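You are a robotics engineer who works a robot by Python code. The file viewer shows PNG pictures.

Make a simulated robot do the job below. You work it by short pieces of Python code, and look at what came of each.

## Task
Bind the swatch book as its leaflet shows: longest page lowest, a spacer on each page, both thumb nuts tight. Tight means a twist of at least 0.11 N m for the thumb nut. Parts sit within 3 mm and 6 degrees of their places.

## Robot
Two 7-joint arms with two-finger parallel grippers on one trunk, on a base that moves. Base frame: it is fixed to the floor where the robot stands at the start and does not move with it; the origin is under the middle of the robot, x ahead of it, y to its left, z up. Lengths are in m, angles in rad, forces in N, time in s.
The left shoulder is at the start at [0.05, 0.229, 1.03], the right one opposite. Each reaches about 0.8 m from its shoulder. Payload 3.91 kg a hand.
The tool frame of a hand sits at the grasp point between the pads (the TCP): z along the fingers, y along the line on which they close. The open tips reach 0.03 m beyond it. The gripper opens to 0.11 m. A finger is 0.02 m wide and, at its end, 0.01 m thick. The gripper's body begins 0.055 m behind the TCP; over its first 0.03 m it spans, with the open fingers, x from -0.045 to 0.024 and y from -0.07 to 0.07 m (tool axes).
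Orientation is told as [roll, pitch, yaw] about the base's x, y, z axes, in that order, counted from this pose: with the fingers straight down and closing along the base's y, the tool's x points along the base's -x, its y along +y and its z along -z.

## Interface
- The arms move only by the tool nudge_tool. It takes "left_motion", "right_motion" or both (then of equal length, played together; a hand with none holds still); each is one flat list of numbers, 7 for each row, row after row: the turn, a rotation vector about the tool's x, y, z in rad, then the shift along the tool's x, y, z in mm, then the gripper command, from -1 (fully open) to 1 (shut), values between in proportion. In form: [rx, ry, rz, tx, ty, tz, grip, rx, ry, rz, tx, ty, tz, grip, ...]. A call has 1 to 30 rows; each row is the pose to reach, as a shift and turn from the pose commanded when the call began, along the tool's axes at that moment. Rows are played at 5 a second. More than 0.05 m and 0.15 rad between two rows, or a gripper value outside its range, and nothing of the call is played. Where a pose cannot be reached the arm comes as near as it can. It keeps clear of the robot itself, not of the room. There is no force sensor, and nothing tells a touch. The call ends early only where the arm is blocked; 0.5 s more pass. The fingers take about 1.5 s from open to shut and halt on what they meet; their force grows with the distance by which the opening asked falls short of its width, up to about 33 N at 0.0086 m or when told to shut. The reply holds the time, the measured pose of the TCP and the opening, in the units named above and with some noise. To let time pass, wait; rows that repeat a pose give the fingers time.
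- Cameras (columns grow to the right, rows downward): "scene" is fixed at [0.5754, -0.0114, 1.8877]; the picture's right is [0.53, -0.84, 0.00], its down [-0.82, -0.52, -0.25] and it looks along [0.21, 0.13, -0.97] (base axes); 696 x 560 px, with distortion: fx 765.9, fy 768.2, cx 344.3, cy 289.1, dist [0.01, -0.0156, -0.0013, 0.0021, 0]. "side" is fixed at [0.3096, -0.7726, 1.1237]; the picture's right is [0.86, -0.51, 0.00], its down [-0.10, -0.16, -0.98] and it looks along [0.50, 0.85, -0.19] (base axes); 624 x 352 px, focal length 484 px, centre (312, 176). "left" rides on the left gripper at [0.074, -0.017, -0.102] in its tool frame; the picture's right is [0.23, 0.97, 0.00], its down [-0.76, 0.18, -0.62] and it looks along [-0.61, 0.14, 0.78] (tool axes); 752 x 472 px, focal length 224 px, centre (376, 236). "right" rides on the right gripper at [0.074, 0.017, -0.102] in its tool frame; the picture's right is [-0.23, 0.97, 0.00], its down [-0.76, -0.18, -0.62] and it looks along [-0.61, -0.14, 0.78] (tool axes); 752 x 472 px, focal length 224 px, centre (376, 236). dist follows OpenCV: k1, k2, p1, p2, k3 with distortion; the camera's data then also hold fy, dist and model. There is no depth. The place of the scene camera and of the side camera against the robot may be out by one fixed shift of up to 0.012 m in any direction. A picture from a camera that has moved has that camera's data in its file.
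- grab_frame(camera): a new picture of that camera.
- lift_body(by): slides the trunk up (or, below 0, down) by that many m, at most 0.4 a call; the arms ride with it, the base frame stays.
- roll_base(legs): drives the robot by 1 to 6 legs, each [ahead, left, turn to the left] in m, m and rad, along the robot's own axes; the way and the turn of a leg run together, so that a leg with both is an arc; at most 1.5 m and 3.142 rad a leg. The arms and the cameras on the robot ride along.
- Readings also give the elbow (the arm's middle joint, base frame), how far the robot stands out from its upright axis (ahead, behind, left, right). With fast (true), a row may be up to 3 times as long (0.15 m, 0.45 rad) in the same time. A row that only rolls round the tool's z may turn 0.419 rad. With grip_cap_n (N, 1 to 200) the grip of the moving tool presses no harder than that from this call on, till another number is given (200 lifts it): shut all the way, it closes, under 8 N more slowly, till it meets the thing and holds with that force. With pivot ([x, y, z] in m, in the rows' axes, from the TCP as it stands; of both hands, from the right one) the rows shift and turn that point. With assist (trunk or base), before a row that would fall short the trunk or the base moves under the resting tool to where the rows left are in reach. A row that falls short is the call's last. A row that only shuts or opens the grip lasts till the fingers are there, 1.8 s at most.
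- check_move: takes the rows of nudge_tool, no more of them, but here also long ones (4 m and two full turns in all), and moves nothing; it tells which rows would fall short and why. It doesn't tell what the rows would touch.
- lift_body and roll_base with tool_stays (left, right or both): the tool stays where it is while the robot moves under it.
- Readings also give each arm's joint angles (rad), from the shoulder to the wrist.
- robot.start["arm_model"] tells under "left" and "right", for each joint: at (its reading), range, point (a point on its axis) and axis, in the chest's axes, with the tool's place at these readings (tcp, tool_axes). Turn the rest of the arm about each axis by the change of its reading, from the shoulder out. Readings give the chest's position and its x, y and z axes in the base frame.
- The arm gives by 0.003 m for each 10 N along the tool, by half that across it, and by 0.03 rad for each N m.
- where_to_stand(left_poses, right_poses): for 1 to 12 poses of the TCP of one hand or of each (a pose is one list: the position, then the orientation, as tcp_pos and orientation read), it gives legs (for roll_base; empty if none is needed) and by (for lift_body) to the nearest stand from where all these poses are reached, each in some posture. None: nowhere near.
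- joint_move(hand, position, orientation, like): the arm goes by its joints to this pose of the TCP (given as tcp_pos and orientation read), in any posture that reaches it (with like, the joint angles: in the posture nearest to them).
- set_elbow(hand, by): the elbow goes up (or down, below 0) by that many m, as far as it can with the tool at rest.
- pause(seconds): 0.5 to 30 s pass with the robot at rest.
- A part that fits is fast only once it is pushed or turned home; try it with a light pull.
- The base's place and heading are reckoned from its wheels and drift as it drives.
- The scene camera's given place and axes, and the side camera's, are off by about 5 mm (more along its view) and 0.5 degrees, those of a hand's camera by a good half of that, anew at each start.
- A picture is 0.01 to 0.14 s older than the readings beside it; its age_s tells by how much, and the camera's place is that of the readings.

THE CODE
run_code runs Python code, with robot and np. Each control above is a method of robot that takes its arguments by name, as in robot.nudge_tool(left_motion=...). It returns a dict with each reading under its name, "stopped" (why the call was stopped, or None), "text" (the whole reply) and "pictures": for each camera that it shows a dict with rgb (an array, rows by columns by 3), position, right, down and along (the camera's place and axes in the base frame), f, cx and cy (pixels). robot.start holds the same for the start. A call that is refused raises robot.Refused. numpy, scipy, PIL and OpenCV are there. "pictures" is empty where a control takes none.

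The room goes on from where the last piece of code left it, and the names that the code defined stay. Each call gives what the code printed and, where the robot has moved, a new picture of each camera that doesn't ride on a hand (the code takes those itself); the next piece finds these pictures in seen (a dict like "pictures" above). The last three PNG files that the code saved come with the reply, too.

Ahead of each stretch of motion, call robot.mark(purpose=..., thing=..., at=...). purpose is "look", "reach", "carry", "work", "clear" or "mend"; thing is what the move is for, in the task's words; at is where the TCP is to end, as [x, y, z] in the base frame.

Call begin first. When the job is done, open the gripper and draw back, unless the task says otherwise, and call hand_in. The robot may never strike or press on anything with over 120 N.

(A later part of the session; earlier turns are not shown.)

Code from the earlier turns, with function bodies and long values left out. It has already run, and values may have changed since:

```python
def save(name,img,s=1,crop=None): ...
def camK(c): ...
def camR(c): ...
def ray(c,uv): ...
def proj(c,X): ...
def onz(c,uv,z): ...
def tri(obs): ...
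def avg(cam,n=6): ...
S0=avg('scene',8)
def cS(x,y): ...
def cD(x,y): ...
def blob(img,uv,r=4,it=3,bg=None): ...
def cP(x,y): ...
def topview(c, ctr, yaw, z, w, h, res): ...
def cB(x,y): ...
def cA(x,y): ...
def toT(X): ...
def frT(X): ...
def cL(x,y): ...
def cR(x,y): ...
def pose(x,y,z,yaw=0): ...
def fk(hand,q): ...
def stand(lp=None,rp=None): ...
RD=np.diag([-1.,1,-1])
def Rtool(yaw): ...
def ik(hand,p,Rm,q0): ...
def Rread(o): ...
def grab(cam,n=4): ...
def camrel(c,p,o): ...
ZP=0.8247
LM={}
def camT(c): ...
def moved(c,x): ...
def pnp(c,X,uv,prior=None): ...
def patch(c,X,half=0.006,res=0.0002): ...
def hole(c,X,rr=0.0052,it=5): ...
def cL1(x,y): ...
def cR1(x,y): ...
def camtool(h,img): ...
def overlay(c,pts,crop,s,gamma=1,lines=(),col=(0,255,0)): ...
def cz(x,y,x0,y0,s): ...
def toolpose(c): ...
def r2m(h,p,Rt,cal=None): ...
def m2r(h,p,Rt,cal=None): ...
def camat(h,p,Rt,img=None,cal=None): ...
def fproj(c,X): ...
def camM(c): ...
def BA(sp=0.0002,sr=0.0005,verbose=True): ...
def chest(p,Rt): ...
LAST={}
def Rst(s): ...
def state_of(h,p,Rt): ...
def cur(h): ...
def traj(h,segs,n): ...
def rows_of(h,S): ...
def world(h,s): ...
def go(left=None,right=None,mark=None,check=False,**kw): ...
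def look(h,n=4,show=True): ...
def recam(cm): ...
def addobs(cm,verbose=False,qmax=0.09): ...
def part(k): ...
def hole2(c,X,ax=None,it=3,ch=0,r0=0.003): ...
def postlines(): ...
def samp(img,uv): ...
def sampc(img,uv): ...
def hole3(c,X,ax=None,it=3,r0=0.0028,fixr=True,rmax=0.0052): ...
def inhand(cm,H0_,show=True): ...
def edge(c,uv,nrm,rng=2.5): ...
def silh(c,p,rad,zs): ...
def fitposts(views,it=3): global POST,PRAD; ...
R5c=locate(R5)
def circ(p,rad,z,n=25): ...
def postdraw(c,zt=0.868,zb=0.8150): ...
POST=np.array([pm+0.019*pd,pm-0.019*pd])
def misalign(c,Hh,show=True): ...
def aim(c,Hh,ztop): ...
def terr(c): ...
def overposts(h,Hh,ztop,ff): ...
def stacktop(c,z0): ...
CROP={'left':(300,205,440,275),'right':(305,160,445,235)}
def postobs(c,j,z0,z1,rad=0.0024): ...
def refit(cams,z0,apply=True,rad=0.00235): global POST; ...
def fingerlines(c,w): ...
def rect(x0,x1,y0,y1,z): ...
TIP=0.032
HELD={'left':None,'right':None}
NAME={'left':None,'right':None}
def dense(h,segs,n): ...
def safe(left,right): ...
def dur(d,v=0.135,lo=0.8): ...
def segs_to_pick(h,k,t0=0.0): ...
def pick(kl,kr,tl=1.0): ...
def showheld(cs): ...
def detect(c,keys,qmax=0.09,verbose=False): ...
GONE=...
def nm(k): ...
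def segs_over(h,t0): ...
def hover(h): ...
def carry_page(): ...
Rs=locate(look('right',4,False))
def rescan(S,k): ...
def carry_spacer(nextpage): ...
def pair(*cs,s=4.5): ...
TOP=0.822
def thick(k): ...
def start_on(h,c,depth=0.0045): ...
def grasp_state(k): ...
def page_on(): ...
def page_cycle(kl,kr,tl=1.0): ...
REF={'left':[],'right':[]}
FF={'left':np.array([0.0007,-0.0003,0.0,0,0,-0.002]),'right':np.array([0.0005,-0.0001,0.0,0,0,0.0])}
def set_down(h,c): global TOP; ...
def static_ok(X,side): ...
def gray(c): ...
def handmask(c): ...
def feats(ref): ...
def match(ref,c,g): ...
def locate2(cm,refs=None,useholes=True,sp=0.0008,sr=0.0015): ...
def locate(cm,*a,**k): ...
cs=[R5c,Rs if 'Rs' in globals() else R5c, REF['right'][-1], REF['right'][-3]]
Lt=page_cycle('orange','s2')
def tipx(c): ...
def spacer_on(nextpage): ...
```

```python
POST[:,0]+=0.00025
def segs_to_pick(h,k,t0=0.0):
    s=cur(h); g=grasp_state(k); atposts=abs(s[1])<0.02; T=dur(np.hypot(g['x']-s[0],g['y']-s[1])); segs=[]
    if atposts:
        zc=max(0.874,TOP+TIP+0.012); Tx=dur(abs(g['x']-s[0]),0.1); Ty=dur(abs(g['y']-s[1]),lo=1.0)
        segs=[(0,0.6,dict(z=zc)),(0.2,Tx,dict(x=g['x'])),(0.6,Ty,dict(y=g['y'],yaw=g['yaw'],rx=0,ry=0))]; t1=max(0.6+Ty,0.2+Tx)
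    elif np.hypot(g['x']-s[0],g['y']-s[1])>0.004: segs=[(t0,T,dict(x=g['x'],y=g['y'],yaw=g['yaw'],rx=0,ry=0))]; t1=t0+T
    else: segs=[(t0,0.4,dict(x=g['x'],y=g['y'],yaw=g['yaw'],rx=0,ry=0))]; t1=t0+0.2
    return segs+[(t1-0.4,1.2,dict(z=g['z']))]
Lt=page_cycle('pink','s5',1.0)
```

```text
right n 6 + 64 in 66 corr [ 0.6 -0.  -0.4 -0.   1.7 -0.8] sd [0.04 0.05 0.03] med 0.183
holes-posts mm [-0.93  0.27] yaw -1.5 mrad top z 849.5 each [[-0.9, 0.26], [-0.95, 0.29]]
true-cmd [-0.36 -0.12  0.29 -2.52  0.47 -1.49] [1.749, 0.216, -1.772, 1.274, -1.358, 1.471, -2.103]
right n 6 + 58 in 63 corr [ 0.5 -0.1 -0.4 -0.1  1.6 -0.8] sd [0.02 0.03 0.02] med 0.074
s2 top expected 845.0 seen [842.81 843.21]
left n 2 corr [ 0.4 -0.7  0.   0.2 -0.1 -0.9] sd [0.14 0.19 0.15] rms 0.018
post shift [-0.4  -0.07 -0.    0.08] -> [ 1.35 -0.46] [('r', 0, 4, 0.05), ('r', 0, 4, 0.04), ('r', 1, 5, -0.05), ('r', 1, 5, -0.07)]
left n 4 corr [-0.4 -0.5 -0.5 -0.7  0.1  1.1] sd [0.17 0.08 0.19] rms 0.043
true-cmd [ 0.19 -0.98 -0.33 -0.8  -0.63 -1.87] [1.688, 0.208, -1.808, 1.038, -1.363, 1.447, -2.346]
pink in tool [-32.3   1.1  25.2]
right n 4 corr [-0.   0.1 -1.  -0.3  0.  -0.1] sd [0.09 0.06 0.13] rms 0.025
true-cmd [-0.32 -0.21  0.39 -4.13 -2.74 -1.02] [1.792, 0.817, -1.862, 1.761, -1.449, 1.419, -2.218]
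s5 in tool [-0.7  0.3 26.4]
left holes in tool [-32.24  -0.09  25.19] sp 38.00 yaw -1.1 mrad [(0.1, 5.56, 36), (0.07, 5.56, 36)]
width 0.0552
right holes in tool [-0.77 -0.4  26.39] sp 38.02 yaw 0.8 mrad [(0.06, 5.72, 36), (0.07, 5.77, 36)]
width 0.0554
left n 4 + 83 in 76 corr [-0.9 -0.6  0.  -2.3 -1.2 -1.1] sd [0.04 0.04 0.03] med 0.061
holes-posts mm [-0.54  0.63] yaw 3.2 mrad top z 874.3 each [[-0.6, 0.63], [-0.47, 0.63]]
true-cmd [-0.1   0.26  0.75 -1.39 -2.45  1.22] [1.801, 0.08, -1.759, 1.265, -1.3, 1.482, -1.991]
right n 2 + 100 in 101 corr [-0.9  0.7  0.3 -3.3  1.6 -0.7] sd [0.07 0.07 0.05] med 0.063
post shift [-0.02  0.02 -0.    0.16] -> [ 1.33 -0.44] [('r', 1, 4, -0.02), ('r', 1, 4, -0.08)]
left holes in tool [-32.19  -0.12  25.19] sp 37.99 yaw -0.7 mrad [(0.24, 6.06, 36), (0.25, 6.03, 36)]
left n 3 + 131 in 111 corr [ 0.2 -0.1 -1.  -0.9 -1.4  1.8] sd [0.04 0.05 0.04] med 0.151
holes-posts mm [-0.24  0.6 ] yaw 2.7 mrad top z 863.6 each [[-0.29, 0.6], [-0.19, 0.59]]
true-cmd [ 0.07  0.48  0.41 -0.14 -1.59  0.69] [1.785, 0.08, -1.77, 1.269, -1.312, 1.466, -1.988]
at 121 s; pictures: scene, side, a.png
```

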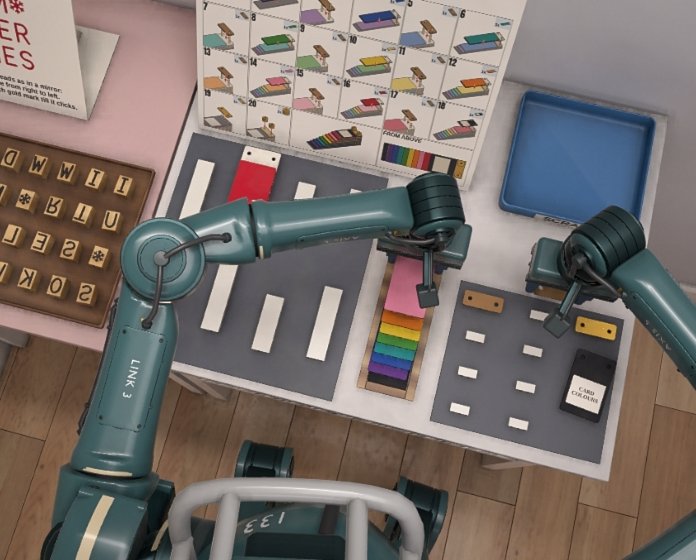

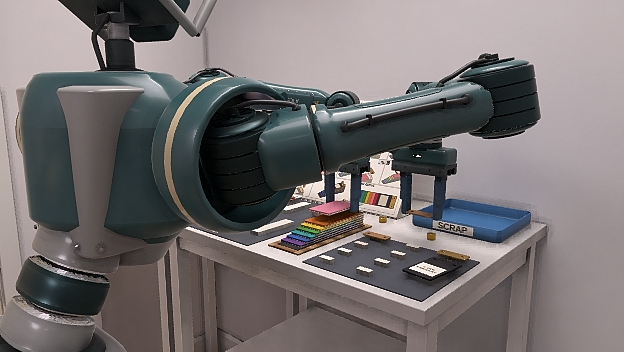

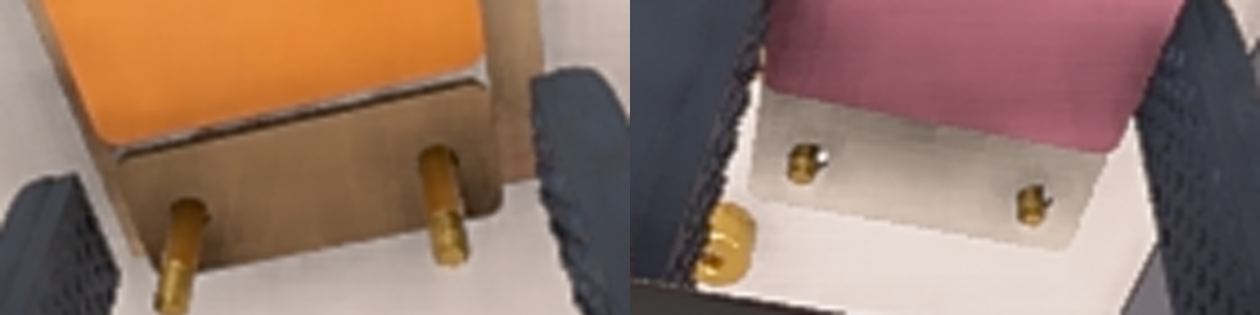

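```python
def spacer_on(nextpage):
    La,Ra=set_down('left',Lt); dx=tipx(La); print('tip dx',dx); POST[:,0]+=0.6e-3*np.clip(np.mean(dx),-1,1)
    Rh=carry_spacer(nextpage); assert Rh['sd'][:3].max()<0.0003
    Hn=inhand(Rh,HELD['right']); assert np.abs(Hn-HELD['right']).max()<0.0015,'slipped'
    R_=start_on('right',Rh); pair(La,R_); return R_
Rt_=spacer_on('red')
```

```text
left n 3 + 99 in 70 corr [ 0.6  0.8 -0.6 -1.4 -0.6  0.1] sd [0.04 0.05 0.04] med 0.238
holes-posts mm [-0.16  0.56] yaw 3.2 mrad top z 853.9 each [[-0.22, 0.56], [-0.1, 0.56]]
true-cmd [ 0.04  0.69  0.45 -1.01 -2.4   1.15] [1.77, 0.08, -1.778, 1.272, -1.325, 1.45, -1.984]
left n 3 + 65 in 68 corr [ 0.6  0.8 -0.6 -1.2 -0.5  0.1] sd [0.02 0.03 0.02] med 0.06
pink top expected 847.0 seen [846.18 845.53]
right n 2 + 103 in 104 corr [-0.9  0.7  0.2 -3.3  1.8 -0.7] sd [0.07 0.07 0.05] med 0.043
post shift [ 0.08 -0.11 -0.   -0.02] -> [ 1.41 -0.55] [('l', 0, 14, -0.03), ('l', 0, 14, -0.01), ('l', 1, 14, -0.01), ('l', 1, 14, 0.06)]
tip dx [0.23, 0.33]
right n 3 + 90 in 88 corr [ 0.3 -0.1 -0.4  0.2  0.9  1.1] sd [0.05 0.05 0.03] med 0.09
post shift [0. 0. 0. 0.] -> [ 1.58 -0.55] []
holes-posts mm [-0.49 -0.55] yaw -2.8 mrad top z 874.8 each [[-0.44, -0.54], [-0.54, -0.56]]
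true-cmd [-0.22 -0.56  0.27 -3.07 -1.38 -2.76] [1.798, 0.216, -1.77, 1.264, -1.316, 1.499, -2.115]
right holes in tool [-0.72 -0.59 26.39] sp 38.20 yaw 0.3 mrad [(0.53, 6.03, 36), (0.6, 5.63, 36)]
right n 3 + 89 in 89 corr [-0.4 -0.3  0.4  0.6  1.4  1. ] sd [0.04 0.05 0.03] med 0.096
holes-posts mm [-0.86 -0.25] yaw -2.5 mrad top z 863.9 each [[-0.81, -0.24], [-0.91, -0.26]]
true-cmd [-0.7  -0.52  0.19 -2.98  0.3  -2.47] [1.78, 0.216, -1.778, 1.269, -1.328, 1.484, -2.11]
at 128 s; pictures: scene, side, a.png
```

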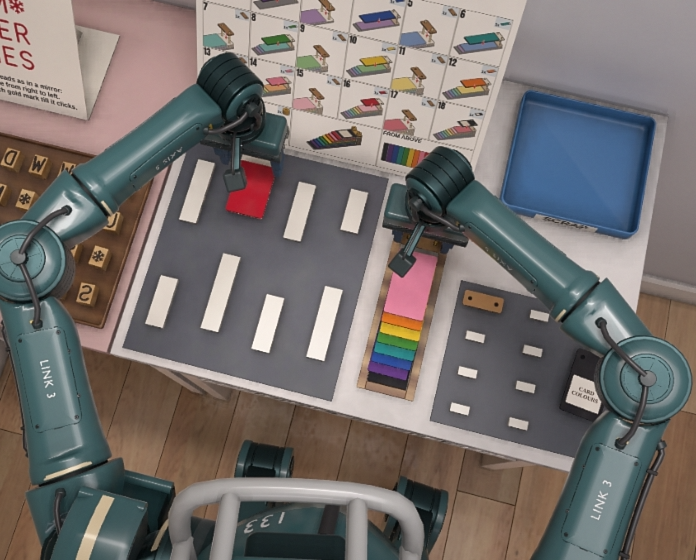

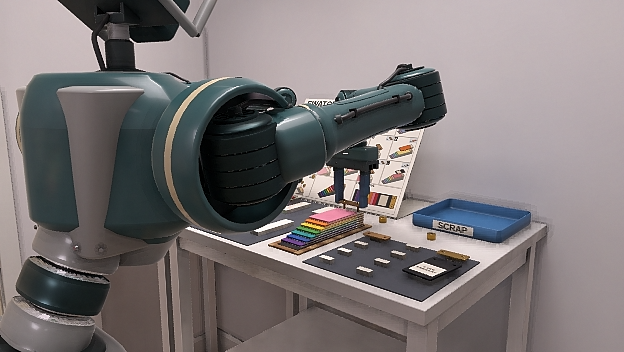

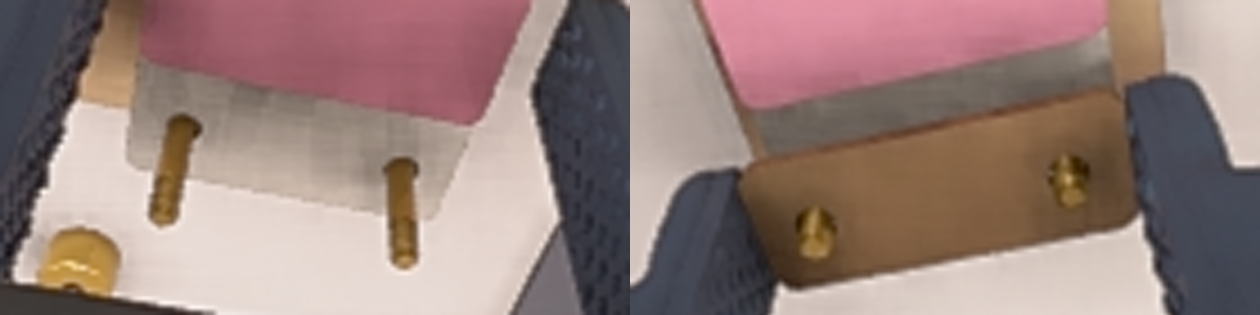

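```python
FF['right'][:2]=[-0.0002,-0.0003]; FF['left'][:2]=[0.0002,0.0001]
_refit0=refit
def refit(cams,z0,apply=True,rad=0.00235):
    global POST
    P0=POST.copy(); _refit0(cams,z0-0.002,apply,rad)
    if all(abs(c['tp'][1])<0.05 for c in cams) or True: POST[:,0]=P0[:,0]+0.4*(POST[:,0]-P0[:,0])
Lt=page_cycle('red','s1',1.0)
```

```text
right n 3 + 102 in 100 corr [-0.3  1.2  0.3  1.1  1.9  1.6] sd [0.04 0.05 0.03] med 0.11
holes-posts mm [-0.71  0.05] yaw -2.9 mrad top z 863.2 each [[-0.65, 0.06], [-0.76, 0.04]]
true-cmd [-1.1  -0.34  9.56 -2.02 -7.7  -2.9 ] [1.777, 0.215, -1.778, 1.269, -1.335, 1.478, -2.108]
Traceback (most recent call last):
  File "code54", line 8, in <module>
    Lt=page_cycle('red','s1',1.0)
  File "code44", line 3, in page_cycle
    Ra,La=set_down('right',Rt_); G=pick(kl,kr,tl)
          ~~~~~~~~^^^^^^^^^^^^^
  File "code46", line 11, in set_down
    c1=locate(look(h,3,False)); misalign(c1,Hh); e=terr(c1); assert e[2]<0.003,'hand held up'
                                                                    ^^^^^^^^^^
AssertionError: hand held up
at 128 s; pictures: scene, side
```

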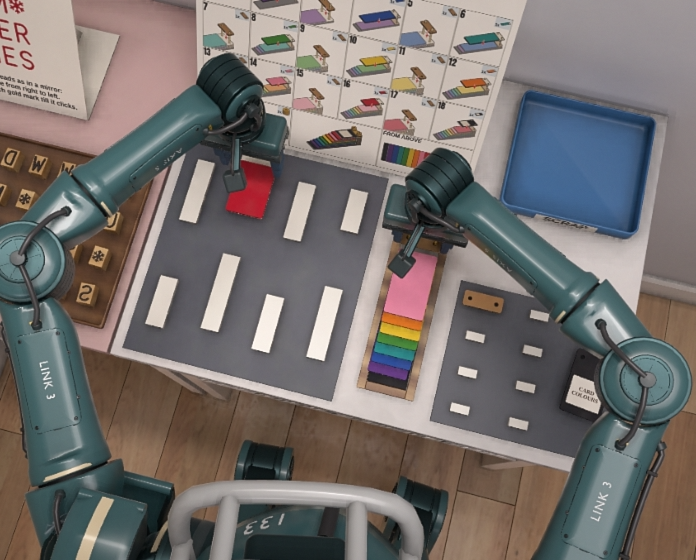

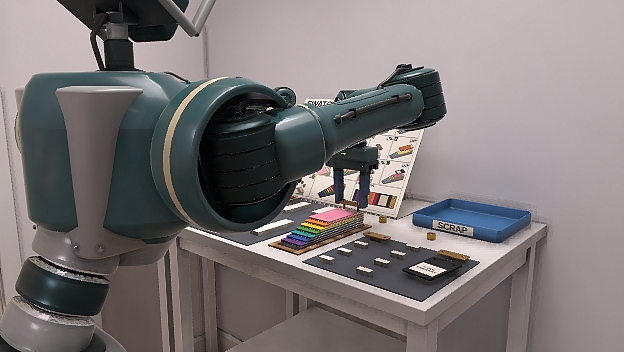

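```python
Rb=locate(look('right',6,False)); misalign(Rb,HELD['right']); inhand(Rb,HELD['right']); print(LAST['r']['text'])
Lb=locate(look('left',4,False))
save('a.png',np.hstack([overlay(Rt_,[],CROP['right'],5,0.7,postdraw(Rt_,0.8685,0.86)),overlay(Rb,[],CROP['right'],5,0.7,postdraw(Rb,0.8685,0.86))]))
Db=avg('side',6); save('b.png',Db['rgb'],10,(315,175,385,235))
```

```text
right n 3 + 125 in 124 corr [-0.3  1.2  0.3  1.1  1.9  1.6] sd [0.04 0.04 0.02] med 0.057
holes-posts mm [-0.71  0.05] yaw -2.9 mrad top z 863.2 each [[-0.66, 0.06], [-0.77, 0.04]]
right holes in tool [-0.83 -0.45 26.39] sp 37.98 yaw 3.2 mrad [(0.7, 6.04, 35), (0.45, 6.23, 35)]
clock: 128.4
left_tcp_pos: [0.878, 0.3453, 0.8824]
left_orientation: [-0.004, -0.002, 0.303]
left_width: 0.0666
left_joint angles: [1.785, 0.565, -1.822, 1.18, -1.349, 1.515, -2.567]
left_elbow: [0.586, 0.4086, 1.0823]
right_tcp_pos: [0.9088, 0.0815, 0.8778]
right_orientation: [-0.001, -0.01, 0.3]
right_width: 0.0558
right_joint angles: [1.777, 0.215, -1.778, 1.269, -1.335, 1.478, -2.108]
right_elbow: [0.8192, -0.2038, 1.0911]
right joints allow a turn about the tool's z of: [5.411, -0.873]
trunk travel left (down, up): [-0.25, 0.253]
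robot x, y, heading: [0.3985, -0.0505, 0.312]
stands out: [0.624, 0.295, 0.448, 0.343]
chest position: [0.3989, -0.0509, 1.0316]
chest axes: [[0.9519, 0.3065, 0.0018], [-0.3065, 0.9519, 0.0001], [-0.0017, -0.0007, 1.0]]
left n 2 corr [ 0.4 -0.4 -0.3 -0.2 -0.1  0. ] sd [0.33 0.15 0.49] rms 0.034
at 128 s; pictures: a.png, b.png
```

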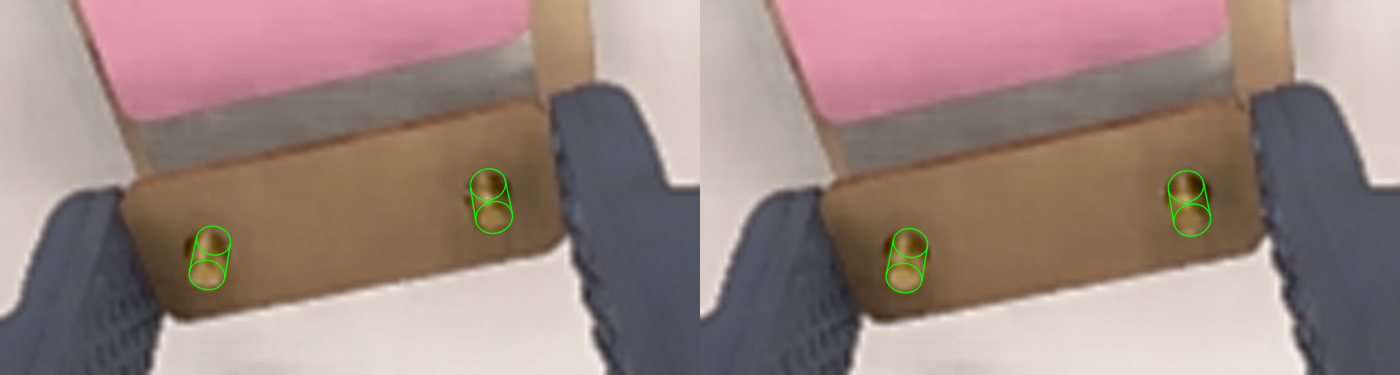

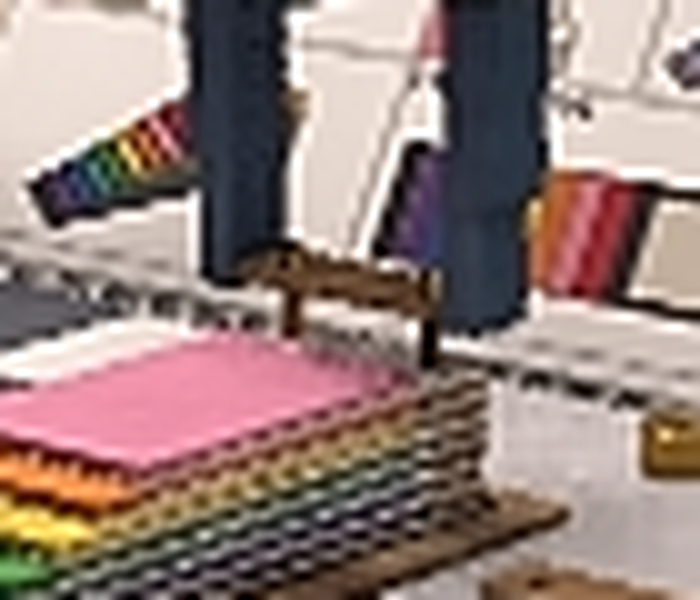

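```python
s=cur('right')
go(right=[(0,0.6,dict(z=s[2]+0.0113)),(0.4,0.4,dict(x=s[0]+0.0005))],mark=('mend','spacer','right'))
Rt_=locate(look('right',4,False)); misalign(Rt_,HELD['right']); terr(Rt_); inhand(Rt_,HELD['right'])
pair(Rt_,s=6)
```

```text
right n 3 + 103 in 102 corr [-0.4 -1.1  0.4  1.2  0.8 -0.2] sd [0.04 0.05 0.03] med 0.11
holes-posts mm [0.47 0.57] yaw -2.3 mrad top z 865.5 each [[0.51, 0.58], [0.42, 0.56]]
true-cmd [-0.23  0.2   0.59 -2.72 -0.17 -2.29] [1.78, 0.211, -1.773, 1.258, -1.33, 1.489, -2.114]
right holes in tool [-0.9  -0.54 26.39] sp 38.33 yaw 5.8 mrad [(0.33, 5.85, 36), (0.5, 6.54, 36)]
at 129 s; pictures: scene, side, a.png
```

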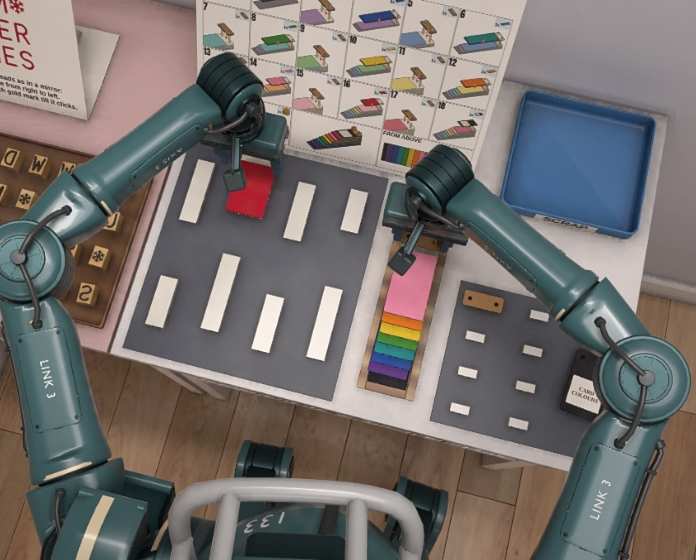

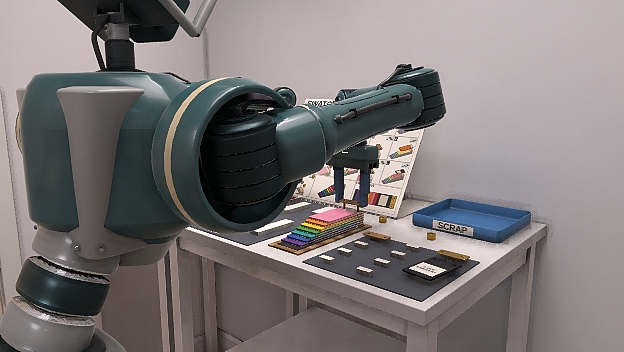

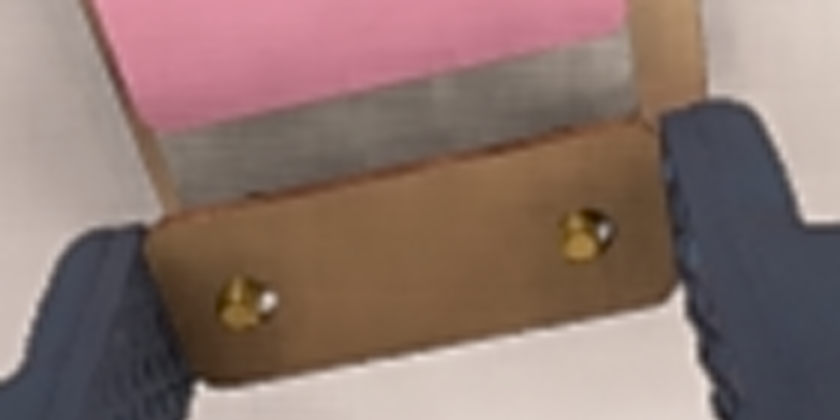

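```python
def past_step(h,c,purpose='carry'):
    Hh=HELD[h]; k=NAME[h]; e,ey,Xm=misalign(c,Hh,False); s=cur(h)
    z=s[2]+(0.8603+thick(k)-0.0028)-Xm[2]; z=max(z,TOP+TIP+0.001)
    go(**{h:[(0,0.2,dict(x=s[0]-0.4*e[0],y=s[1]-0.5*e[1])),(0.0,0.8,dict(z=z))]},mark=(purpose,nm(k),h))
    c=locate(look(h,4,False)); misalign(c,Hh); e=terr(c); return c,e[2]<0.0015
Rt_,ok=past_step('right',Rt_,'mend'); print(ok)
if ok:
    Ra,La=set_down('right',Rt_); pair(Rt_,Ra)
else: pair(Rt_)
```

```text
right n 3 + 107 in 100 corr [-0.9 -1.5 -0.1  0.8 -0.5 -0.9] sd [0.04 0.05 0.03] med 0.129
holes-posts mm [ 0.73 -0.2 ] yaw -2.4 mrad top z 859.5 each [[0.78, -0.19], [0.69, -0.21]]
true-cmd [ 0.2  -0.28 -0.46 -2.96 -1.   -2.43] [1.77, 0.213, -1.778, 1.262, -1.337, 1.478, -2.114]
True
right n 3 + 94 in 63 corr [ 0.3 -0.3 -0.3  0.6  2.7  2. ] sd [0.05 0.06 0.03] med 0.272
holes-posts mm [ 0.23 -0.28] yaw -2.9 mrad top z 853.3 each [[0.29, -0.27], [0.18, -0.29]]
true-cmd [ 0.07 -0.44 -0.29 -3.03  1.6  -2.89] [1.761, 0.215, -1.784, 1.267, -1.344, 1.468, -2.108]
right n 3 + 53 in 56 corr [ 0.3 -0.2 -0.2  0.4  2.5  2.1] sd [0.03 0.03 0.02] med 0.05
s5 top expected 850.0 seen [849.48 849.58]
left n 2 corr [ 0.5 -0.5  0.7  0.1 -0.2 -0.3] sd [0.33 0.14 0.49] rms 0.045
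post shift [ 0.06  0.5   0.   -0.16] -> [ 1.64 -0.05] [('r', 1, 5, -0.17), ('r', 1, 5, -0.03)]
at 132 s; pictures: scene, side, a.png
```

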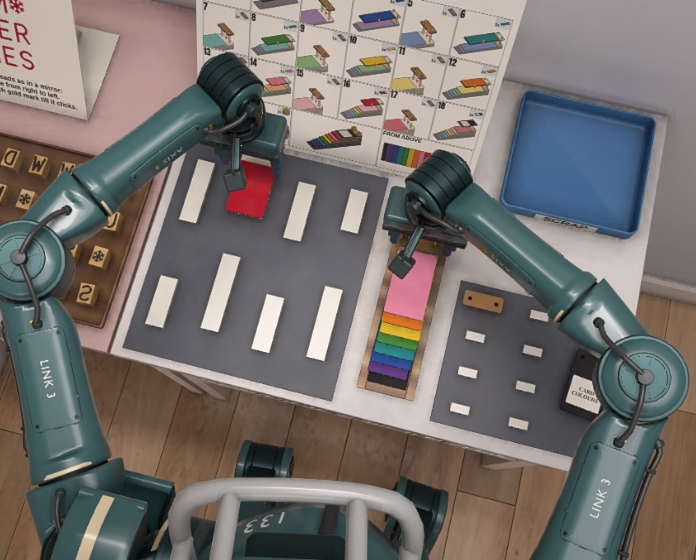

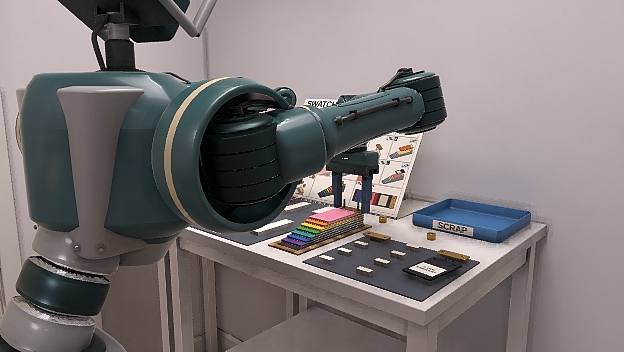

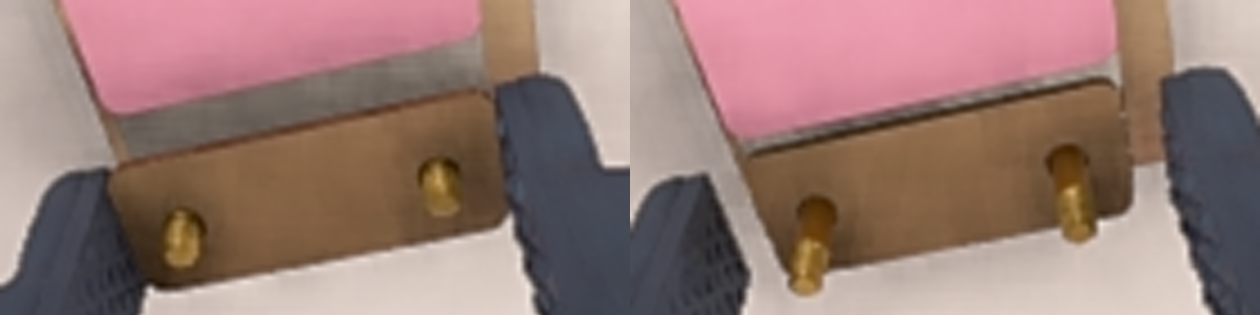

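```python
def lines_post(c,Pn):
    ls=[]
    for p in Pn: ls+=silh(c,p,0.0023,np.array([TOP,0.8675]))+[circ(p,0.0015,0.8688)]
    return ls
Pa=POST.copy(); Pb=POST+[0,-0.0005]
save('a.png',np.vstack([overlay(Ra,[],(325,185,425,235),13,0.8,lines_post(Ra,Pn)) for Pn in(Pa,Pb)]))
```

```text
at 132 s; pictures: a.png
```

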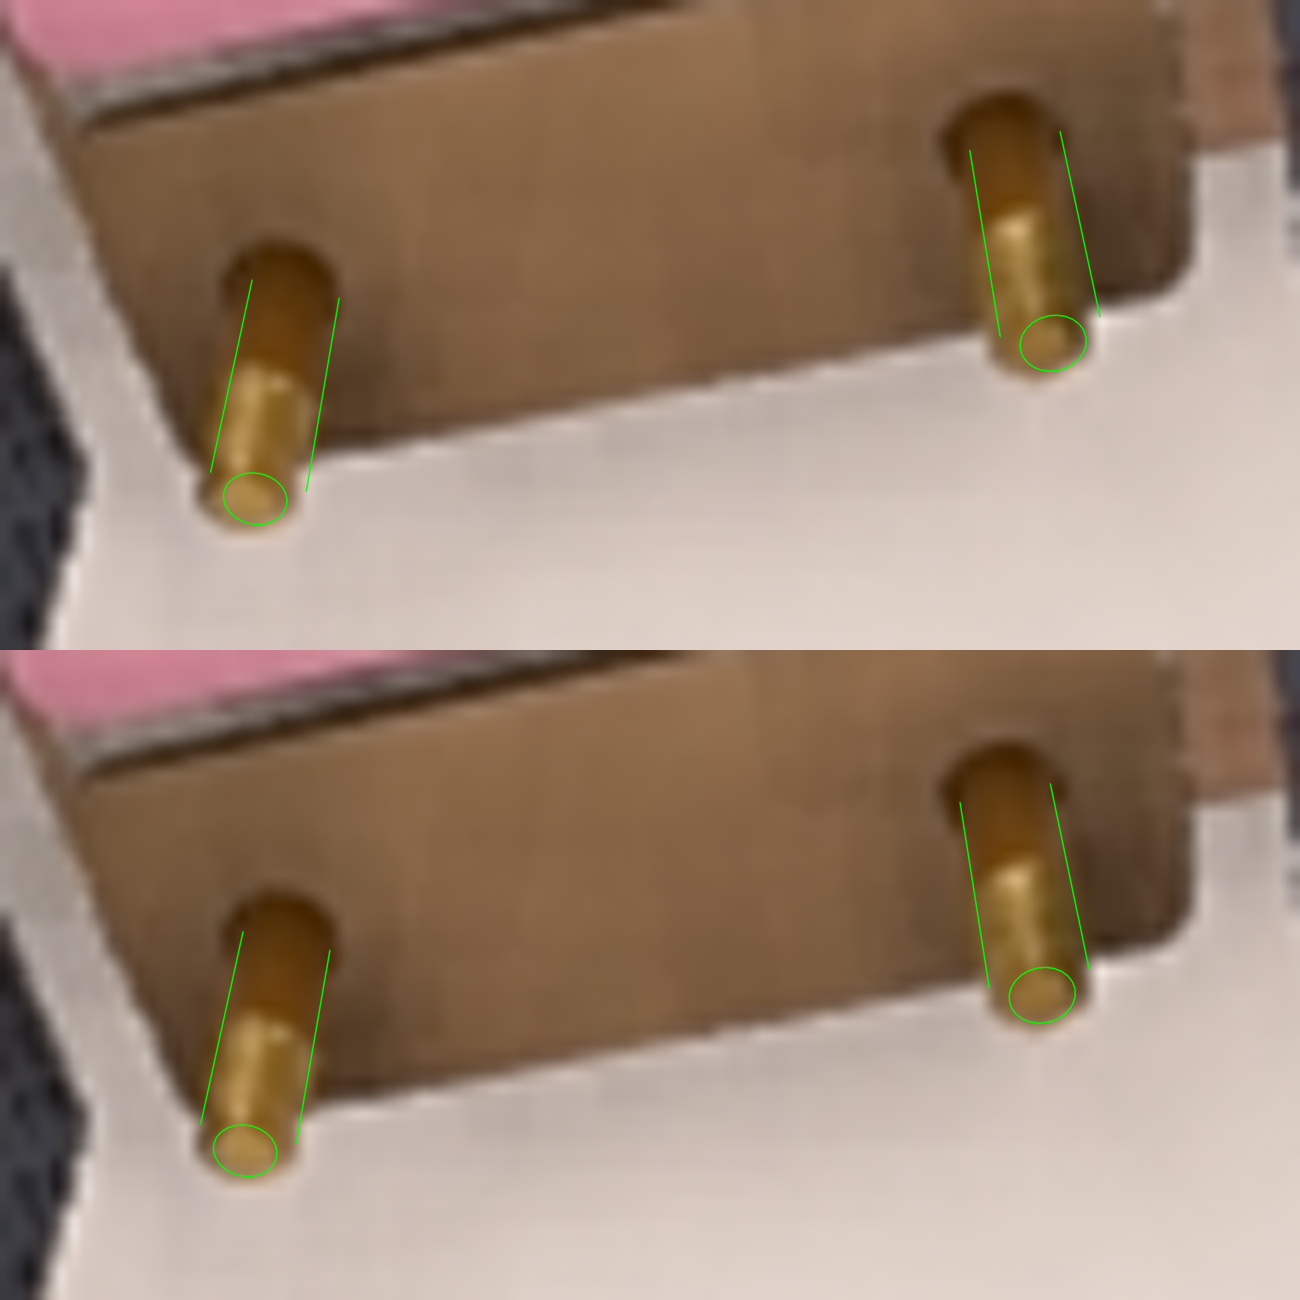

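```python
POST=Pb.copy()
_postobs0=postobs
def postobs(c,j,z0,z1,rad=0.0024):
    o=_postobs0(c,j,z0,z1,rad); return o if o and len(o[0][3])>=8 else []
G=pick('red','s1',1.0)
for h in G: assert abs(np.linalg.norm(HELD[h][0]-HELD[h][1])-0.038)<0.0004 and 0.054<LAST['r'][h+'_width']<0.057
Lt=page_on()
```

```text
left n 2 corr [ 0.3 -0.  -0.5 -0.1  0.   0.1] sd [0.3  0.1  0.35] rms 0.032
true-cmd [ 0.52  0.82  0.14 -2.47  0.02 -3.76] [1.71, 0.569, -1.838, 1.187, -1.386, 1.438, -2.562]
red in tool [-32.   -0.6  25.6]
right n 2 corr [-0.1  1.  -0.5  0.1  0.  -0. ] sd [0.2  0.08 0.33] rms 0.012
true-cmd [-0.83  0.06  0.4  -3.42 -1.29 -1.05] [1.772, 0.6, -1.84, 1.716, -1.429, 1.4, -2.051]
s1 in tool [-1.3  0.  26.4]
left holes in tool [-31.94   0.33  25.64] sp 37.97 yaw 11.6 mrad [(0.11, 5.37, 36), (0.1, 5.57, 36)]
width 0.0553
right holes in tool [-0.18 -0.44 26.4 ] sp 38.09 yaw -0.3 mrad [(0.06, 5.65, 36), (0.08, 5.63, 36)]
width 0.0559
left n 0 + 96 in 87 corr [ 1.   1.3 -1.  -0.3 -1.9 -0.5] sd [0.04 0.06 0.03] med 0.089
holes-posts mm [ 0.08 -0.49] yaw -2.1 mrad top z 873.2 each [[0.11, -0.51], [0.04, -0.48]]
true-cmd [ 0.26 -0.29 -0.3  -1.5  -0.5  -4.06] [1.794, 0.077, -1.749, 1.253, -1.307, 1.492, -2.012]
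right n 0 + 92 in 92 corr [ 0.1  0.3 -1.1 -2.3  0.1 -0.4] sd [0.08 0.07 0.05] med 0.068
post shift [0. 0. 0. 0.] -> [ 1.6  -0.55] []
left holes in tool [-31.93   0.38  25.64] sp 37.93 yaw 9.7 mrad [(0.28, 5.99, 36), (0.36, 6.09, 36)]
left n 0 + 92 in 85 corr [ 1.  -1.   0.4 -1.3 -0.3 -0.4] sd [0.04 0.06 0.03] med 0.122
holes-posts mm [-0.32 -0.39] yaw -1.9 mrad top z 864.7 each [[-0.28, -0.4], [-0.36, -0.37]]
true-cmd [-0.08 -0.43  0.38 -1.54  0.05 -3.93] [1.782, 0.079, -1.756, 1.262, -1.318, 1.478, -2.007]
at 141 s; pictures: scene, side, a.png
```

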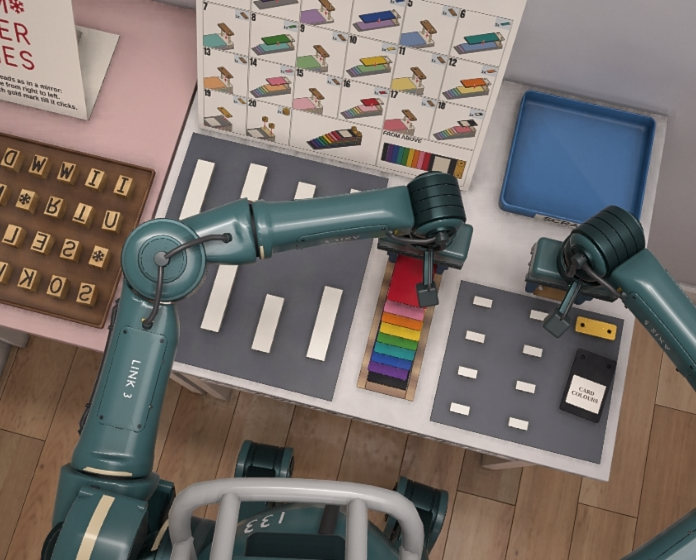

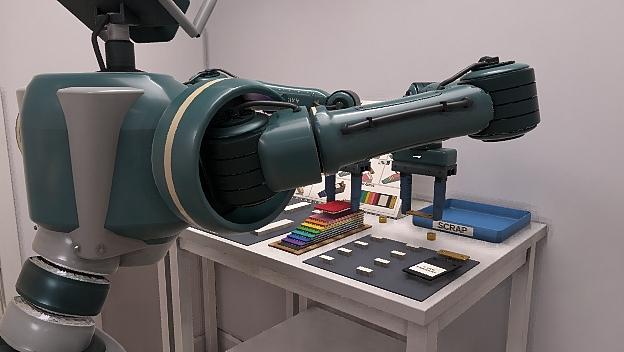

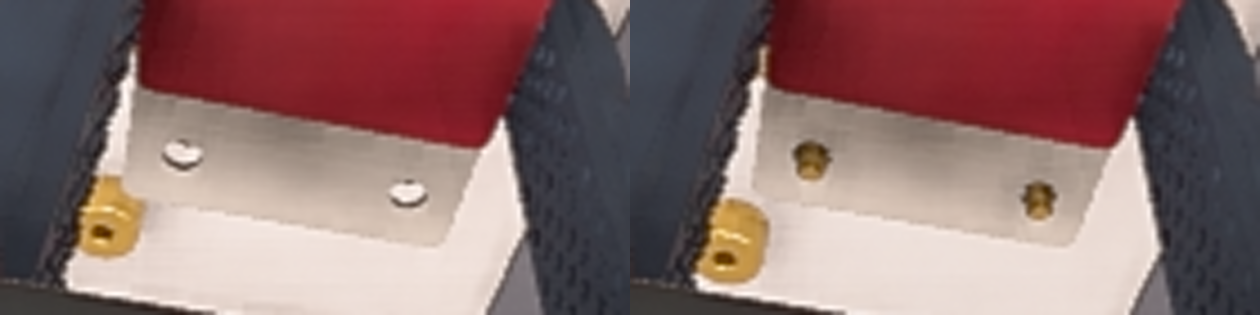

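```python
for xy in((-0.06,0.2),(-0.06,0.235),(-0.09,0.235),(-0.03,0.235)):
    c=camat('left',np.array([*xy,0.896]),RD); print(xy,np.round(fproj(c,np.array([[0.0016,0.0185,0.868],[0.0016,-0.0195,0.868]])),0).tolist())
def carry_spacer(nextpage):
    s=cur('left'); zc=max(0.874,TOP+TIP+0.014); tx,ty,ta=-0.085,0.235,0
    T=dur(np.hypot(tx-s[0],ty-s[1]),lo=1.4)
    sl=[(0,0.6,dict(z=zc)),(0.4,T,dict(y=ty,yaw=ta,rx=0,ry=0)),(1.0,T-0.6,dict(x=tx))]
    sr=segs_over('right',0.8)
    safe(sl,sr); go(sl,sr,mark=('carry',nm(NAME['right']),'right')); c=locate(look('right',6,False)); misalign(c,HELD['right']); terr(c); return c
Rt_=spacer_on(None)
```

```text
(-0.06, 0.2) [[107.0, 227.0], [44.0, 217.0]]
(-0.06, 0.235) [[49.0, 217.0], [-19.0, 206.0]]
(-0.09, 0.235) [[74.0, 249.0], [15.0, 240.0]]
(-0.03, 0.235) [[17.0, 178.0], [-62.0, 163.0]]
left n 0 + 103 in 85 corr [-0.3  1.3 -1.5  1.  -0.4  1.1] sd [0.04 0.06 0.03] med 0.142
holes-posts mm [-0.68  0.34] yaw -2.1 mrad top z 857.9 each [[-0.64, 0.32], [-0.72, 0.35]]
true-cmd [-0.57  0.14 -0.04 -1.37 -0.03 -4.15] [1.787, 0.077, -1.787, 1.267, -1.302, 1.449, -2.009]
left n 0 + 87 in 78 corr [-0.3  1.3 -1.5  1.  -0.6  1. ] sd [0.03 0.04 0.02] med 0.077
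red top expected 852.0 seen [850.88 850.34]
right n 0 + 100 in 96 corr [ 0.1  0.3 -1.1 -2.   0.  -0.5] sd [0.07 0.07 0.05] med 0.05
post shift [-0.04 -0.05  0.   -0.05] -> [ 1.56 -0.61] [('l', 0, 11, -0.06), ('l', 0, 11, 0.02), ('l', 1, 11, 0.02), ('l', 1, 11, 0.0)]
tip dx [0.14, -0.06]
right n 0 + 80 in 74 corr [-0.1 -1.2  0.1 -0.4 -0.3  0.4] sd [0.06 0.07 0.04] med 0.106
holes-posts mm [0.87 0.73] yaw -3.3 mrad top z 874.7 each [[0.94, 0.77], [0.81, 0.68]]
true-cmd [ 0.66  0.52  0.17 -3.58 -0.71 -3.27] [1.796, 0.208, -1.77, 1.248, -1.314, 1.503, -2.122]
right holes in tool [-0.19 -0.31 26.4 ] sp 37.94 yaw -0.7 mrad [(0.42, 5.98, 36), (0.54, 5.77, 36)]
right n 0 + 77 in 76 corr [ 0.8  0.2  0.5  0.6 -0.1 -0.2] sd [0.06 0.06 0.04] med 0.104
holes-posts mm [ 0.03 -0.22] yaw -3.6 mrad top z 863.5 each [[0.1, -0.17], [-0.03, -0.27]]
true-cmd [ 0.17 -0.23 -0.36 -3.59  0.48 -3.6 ] [1.78, 0.211, -1.778, 1.258, -1.328, 1.485, -2.115]
at 147 s; pictures: scene, side, a.png
```

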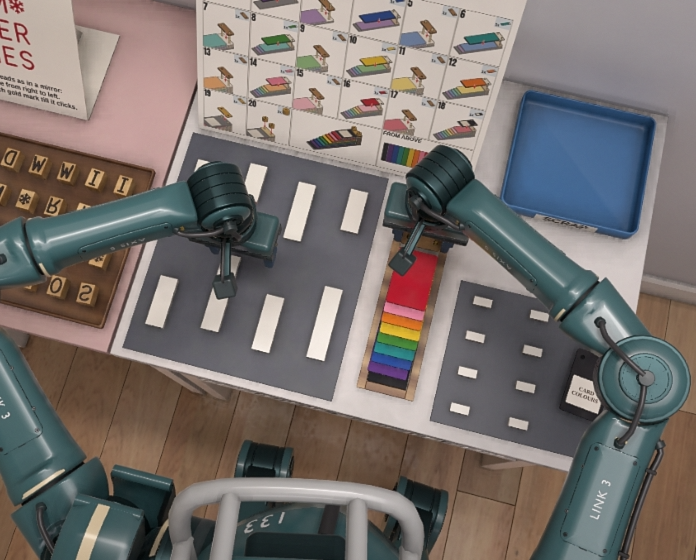

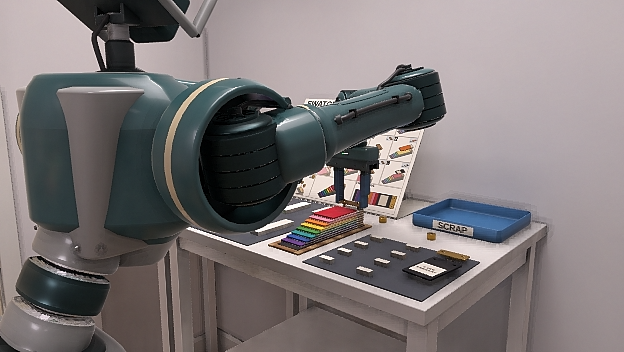

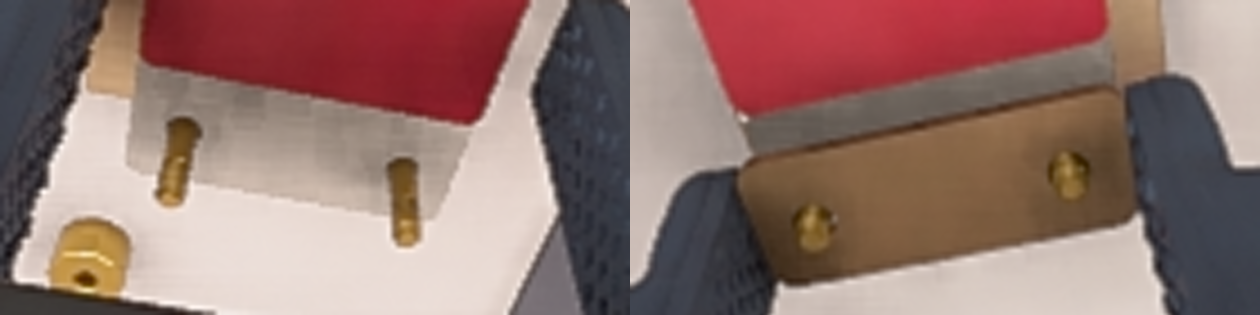

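```python
Ra,La=set_down('right',Rt_)
sg=segs_to_pick('right','cover'); safe(None,sg)
go(right=sg,mark=('reach','front cover','right'))
Rc=look('right',8)
c=recam(Rc); cg=dict(c,rgb=c['rgb']*3)
for j in(0,1):
    hh=hole2(cg,LM[('cover',j)]); print(j,None if hh is None else ((hh[0]-LM[('cover',j)])*1e3,hh[2:]))
save('a.png',np.hstack([overlay(Ra,[],CROP['right'],4.5,0.8,lines_post(Ra,POST))[:315],overlay(La,[],(0,210,140,280),4.5,0.8,lines_post(La,POST))]))
save('b.png',overlay(c,[],(250,100,520,290),4,0.45,[circ(LM[('cover',j)],0.003,ZP) for j in(0,1)]))
```

```text
right n 0 + 30 in 30 corr [ 0.  -0.5 -0.7  0.8  0.6 -0.9] sd [0.05 0.05 0.03] med 0.065
holes-posts mm [ 0.05 -0.02] yaw -3.6 mrad top z 858.4 each [[0.12, 0.02], [-0.02, -0.07]]
true-cmd [ 0.17 -0.13 -0.18 -3.47 -0.47 -3.61] [1.772, 0.213, -1.782, 1.262, -1.333, 1.477, -2.114]
right n 0 + 81 in 80 corr [-0.1 -0.6 -0.7  0.8  0.3 -0.8] sd [0.04 0.04 0.03] med 0.071
s1 top expected 855.0 seen [853.75 853.3 ]
left no landmarks
post shift [0. 0. 0. 0.] -> [ 1.61 -0.61] []
right at [-130.7 -271.6  850.7    1.3    5.1 -123.1] err [ 0.8  0.1 -0.   1.3  5.1 -1.1] w 0.0657
0 (array([ 1.849 , -0.0928,  0.    ]), (0.06427341703438959, np.float64(0.00573937345359273), 36))
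1 (array([ 1.8417, -0.2951,  0.    ]), (0.07106211981142162, np.float64(0.0059057979840903725), 36))
at 152 s; pictures: scene, side, a.png, b.png
```

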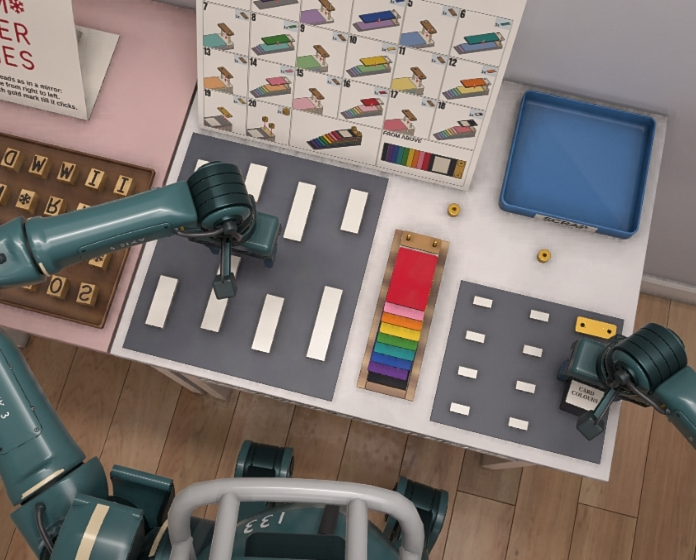

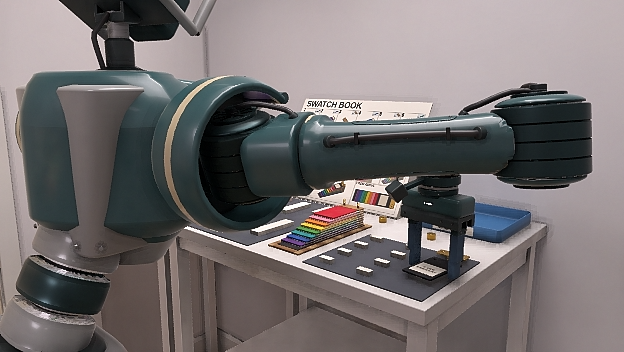

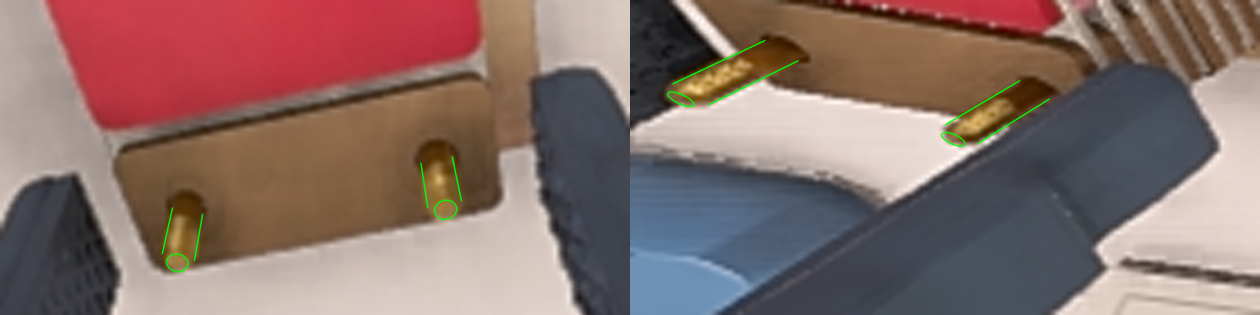

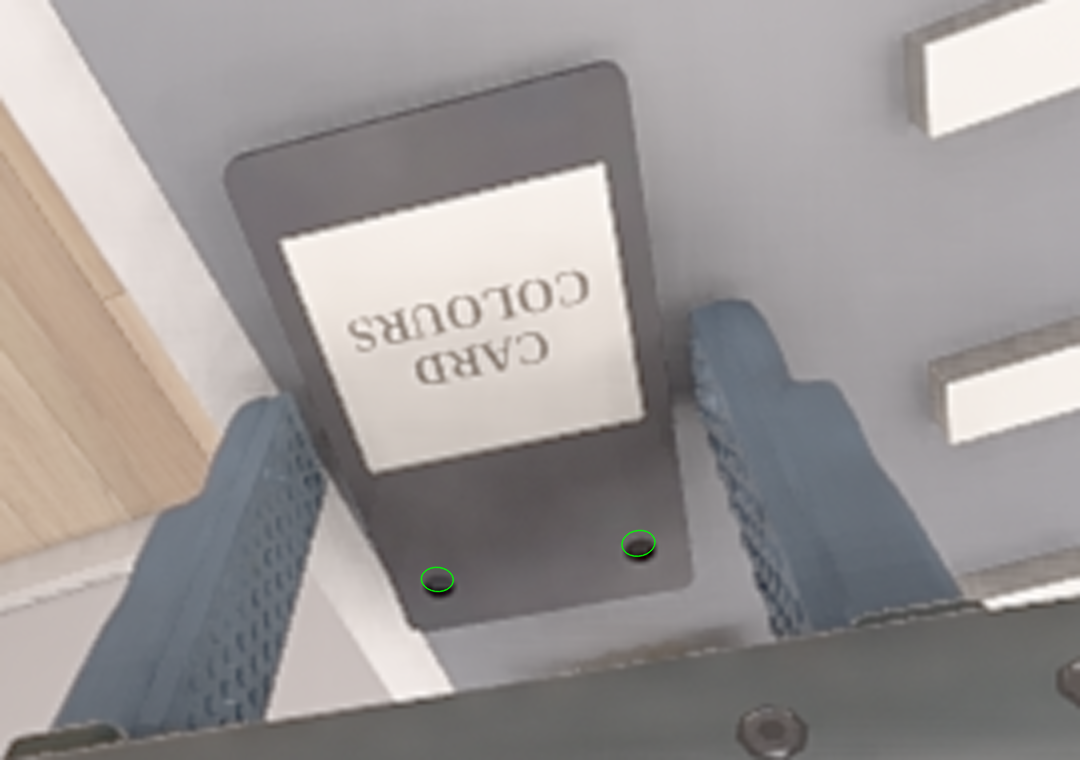

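```python
go(right=[(0,0.2,dict(w=0.05))]); print(LAST['r']['right_width']); GONE.add('cover')
Rc2=look('right',12)
def inhand_dark(cm,H0_,gain=3):
    ct=camat(cm['cam'],np.zeros(3),np.eye(3),cm['rgb']*gain); out=[hole2(ct,X) for X in H0_]
    Hh=np.array([o[0] for o in out]); d=Hh[0]-Hh[1]; sp=np.linalg.norm(d)
    print('holes in tool',np.round(Hh.mean(0)*1e3,2),'sp %.2f yaw %.1f'%(1e3*sp,1e3*np.arctan2(d[0],d[1])),[(round(o[2],2),round(float(o[3])*1e3,2),o[4]) for o in out])
    Hs=ct['position']+(Hh-ct['position'])*0.038/sp; print('scaled to 38:',np.round(Hs.mean(0)*1e3,2)); return Hh,Hs
H0_=np.array([[-0.033,0.0187,0.0255],[-0.033,-0.0193,0.0255]])
inhand_dark(Rc,H0_); Hh,Hs=inhand_dark(Rc2,H0_)
# cover height from three views
obs=[]
for c in(R5c,locate2(Rc,[]) if False else None):
    pass
for j in(0,1):
    h1=hole2(dict(R5c,rgb=R5c['rgb']*3),LM[('cover',j)]); cS0=dict(S0); 
    print(j,np.round(h1[0]*1e3,2))
ct=camat('right',np.zeros(3),np.eye(3),Rc2['rgb'])
save('a.png',overlay(ct,[],(320,200,450,280),9,0.45,[circ(X,0.0028,X[2]) for X in Hh]))
```

```text
0.055
right at [-130.7 -271.6  850.8    1.4    4.9 -123.1] err [ 0.8  0.1  0.1  1.4  4.9 -1.1] w 0.055
holes in tool [-33.47  -0.02  25.5 ] sp 38.12 yaw 2.6 [(0.06, 5.74, 36), (0.07, 5.9, 36)]
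scaled to 38: [-33.13   0.04  25.09]
holes in tool [-33.24  -0.58  25.5 ] sp 38.24 yaw -1.4 [(0.06, 5.75, 36), (0.09, 5.91, 36)]
scaled to 38: [-32.57  -0.47  24.7 ]
0 [ -96.9 -256.6  824.7]
1 [-101.5  -294.23  824.7 ]
at 153 s; pictures: scene, side, a.png
```

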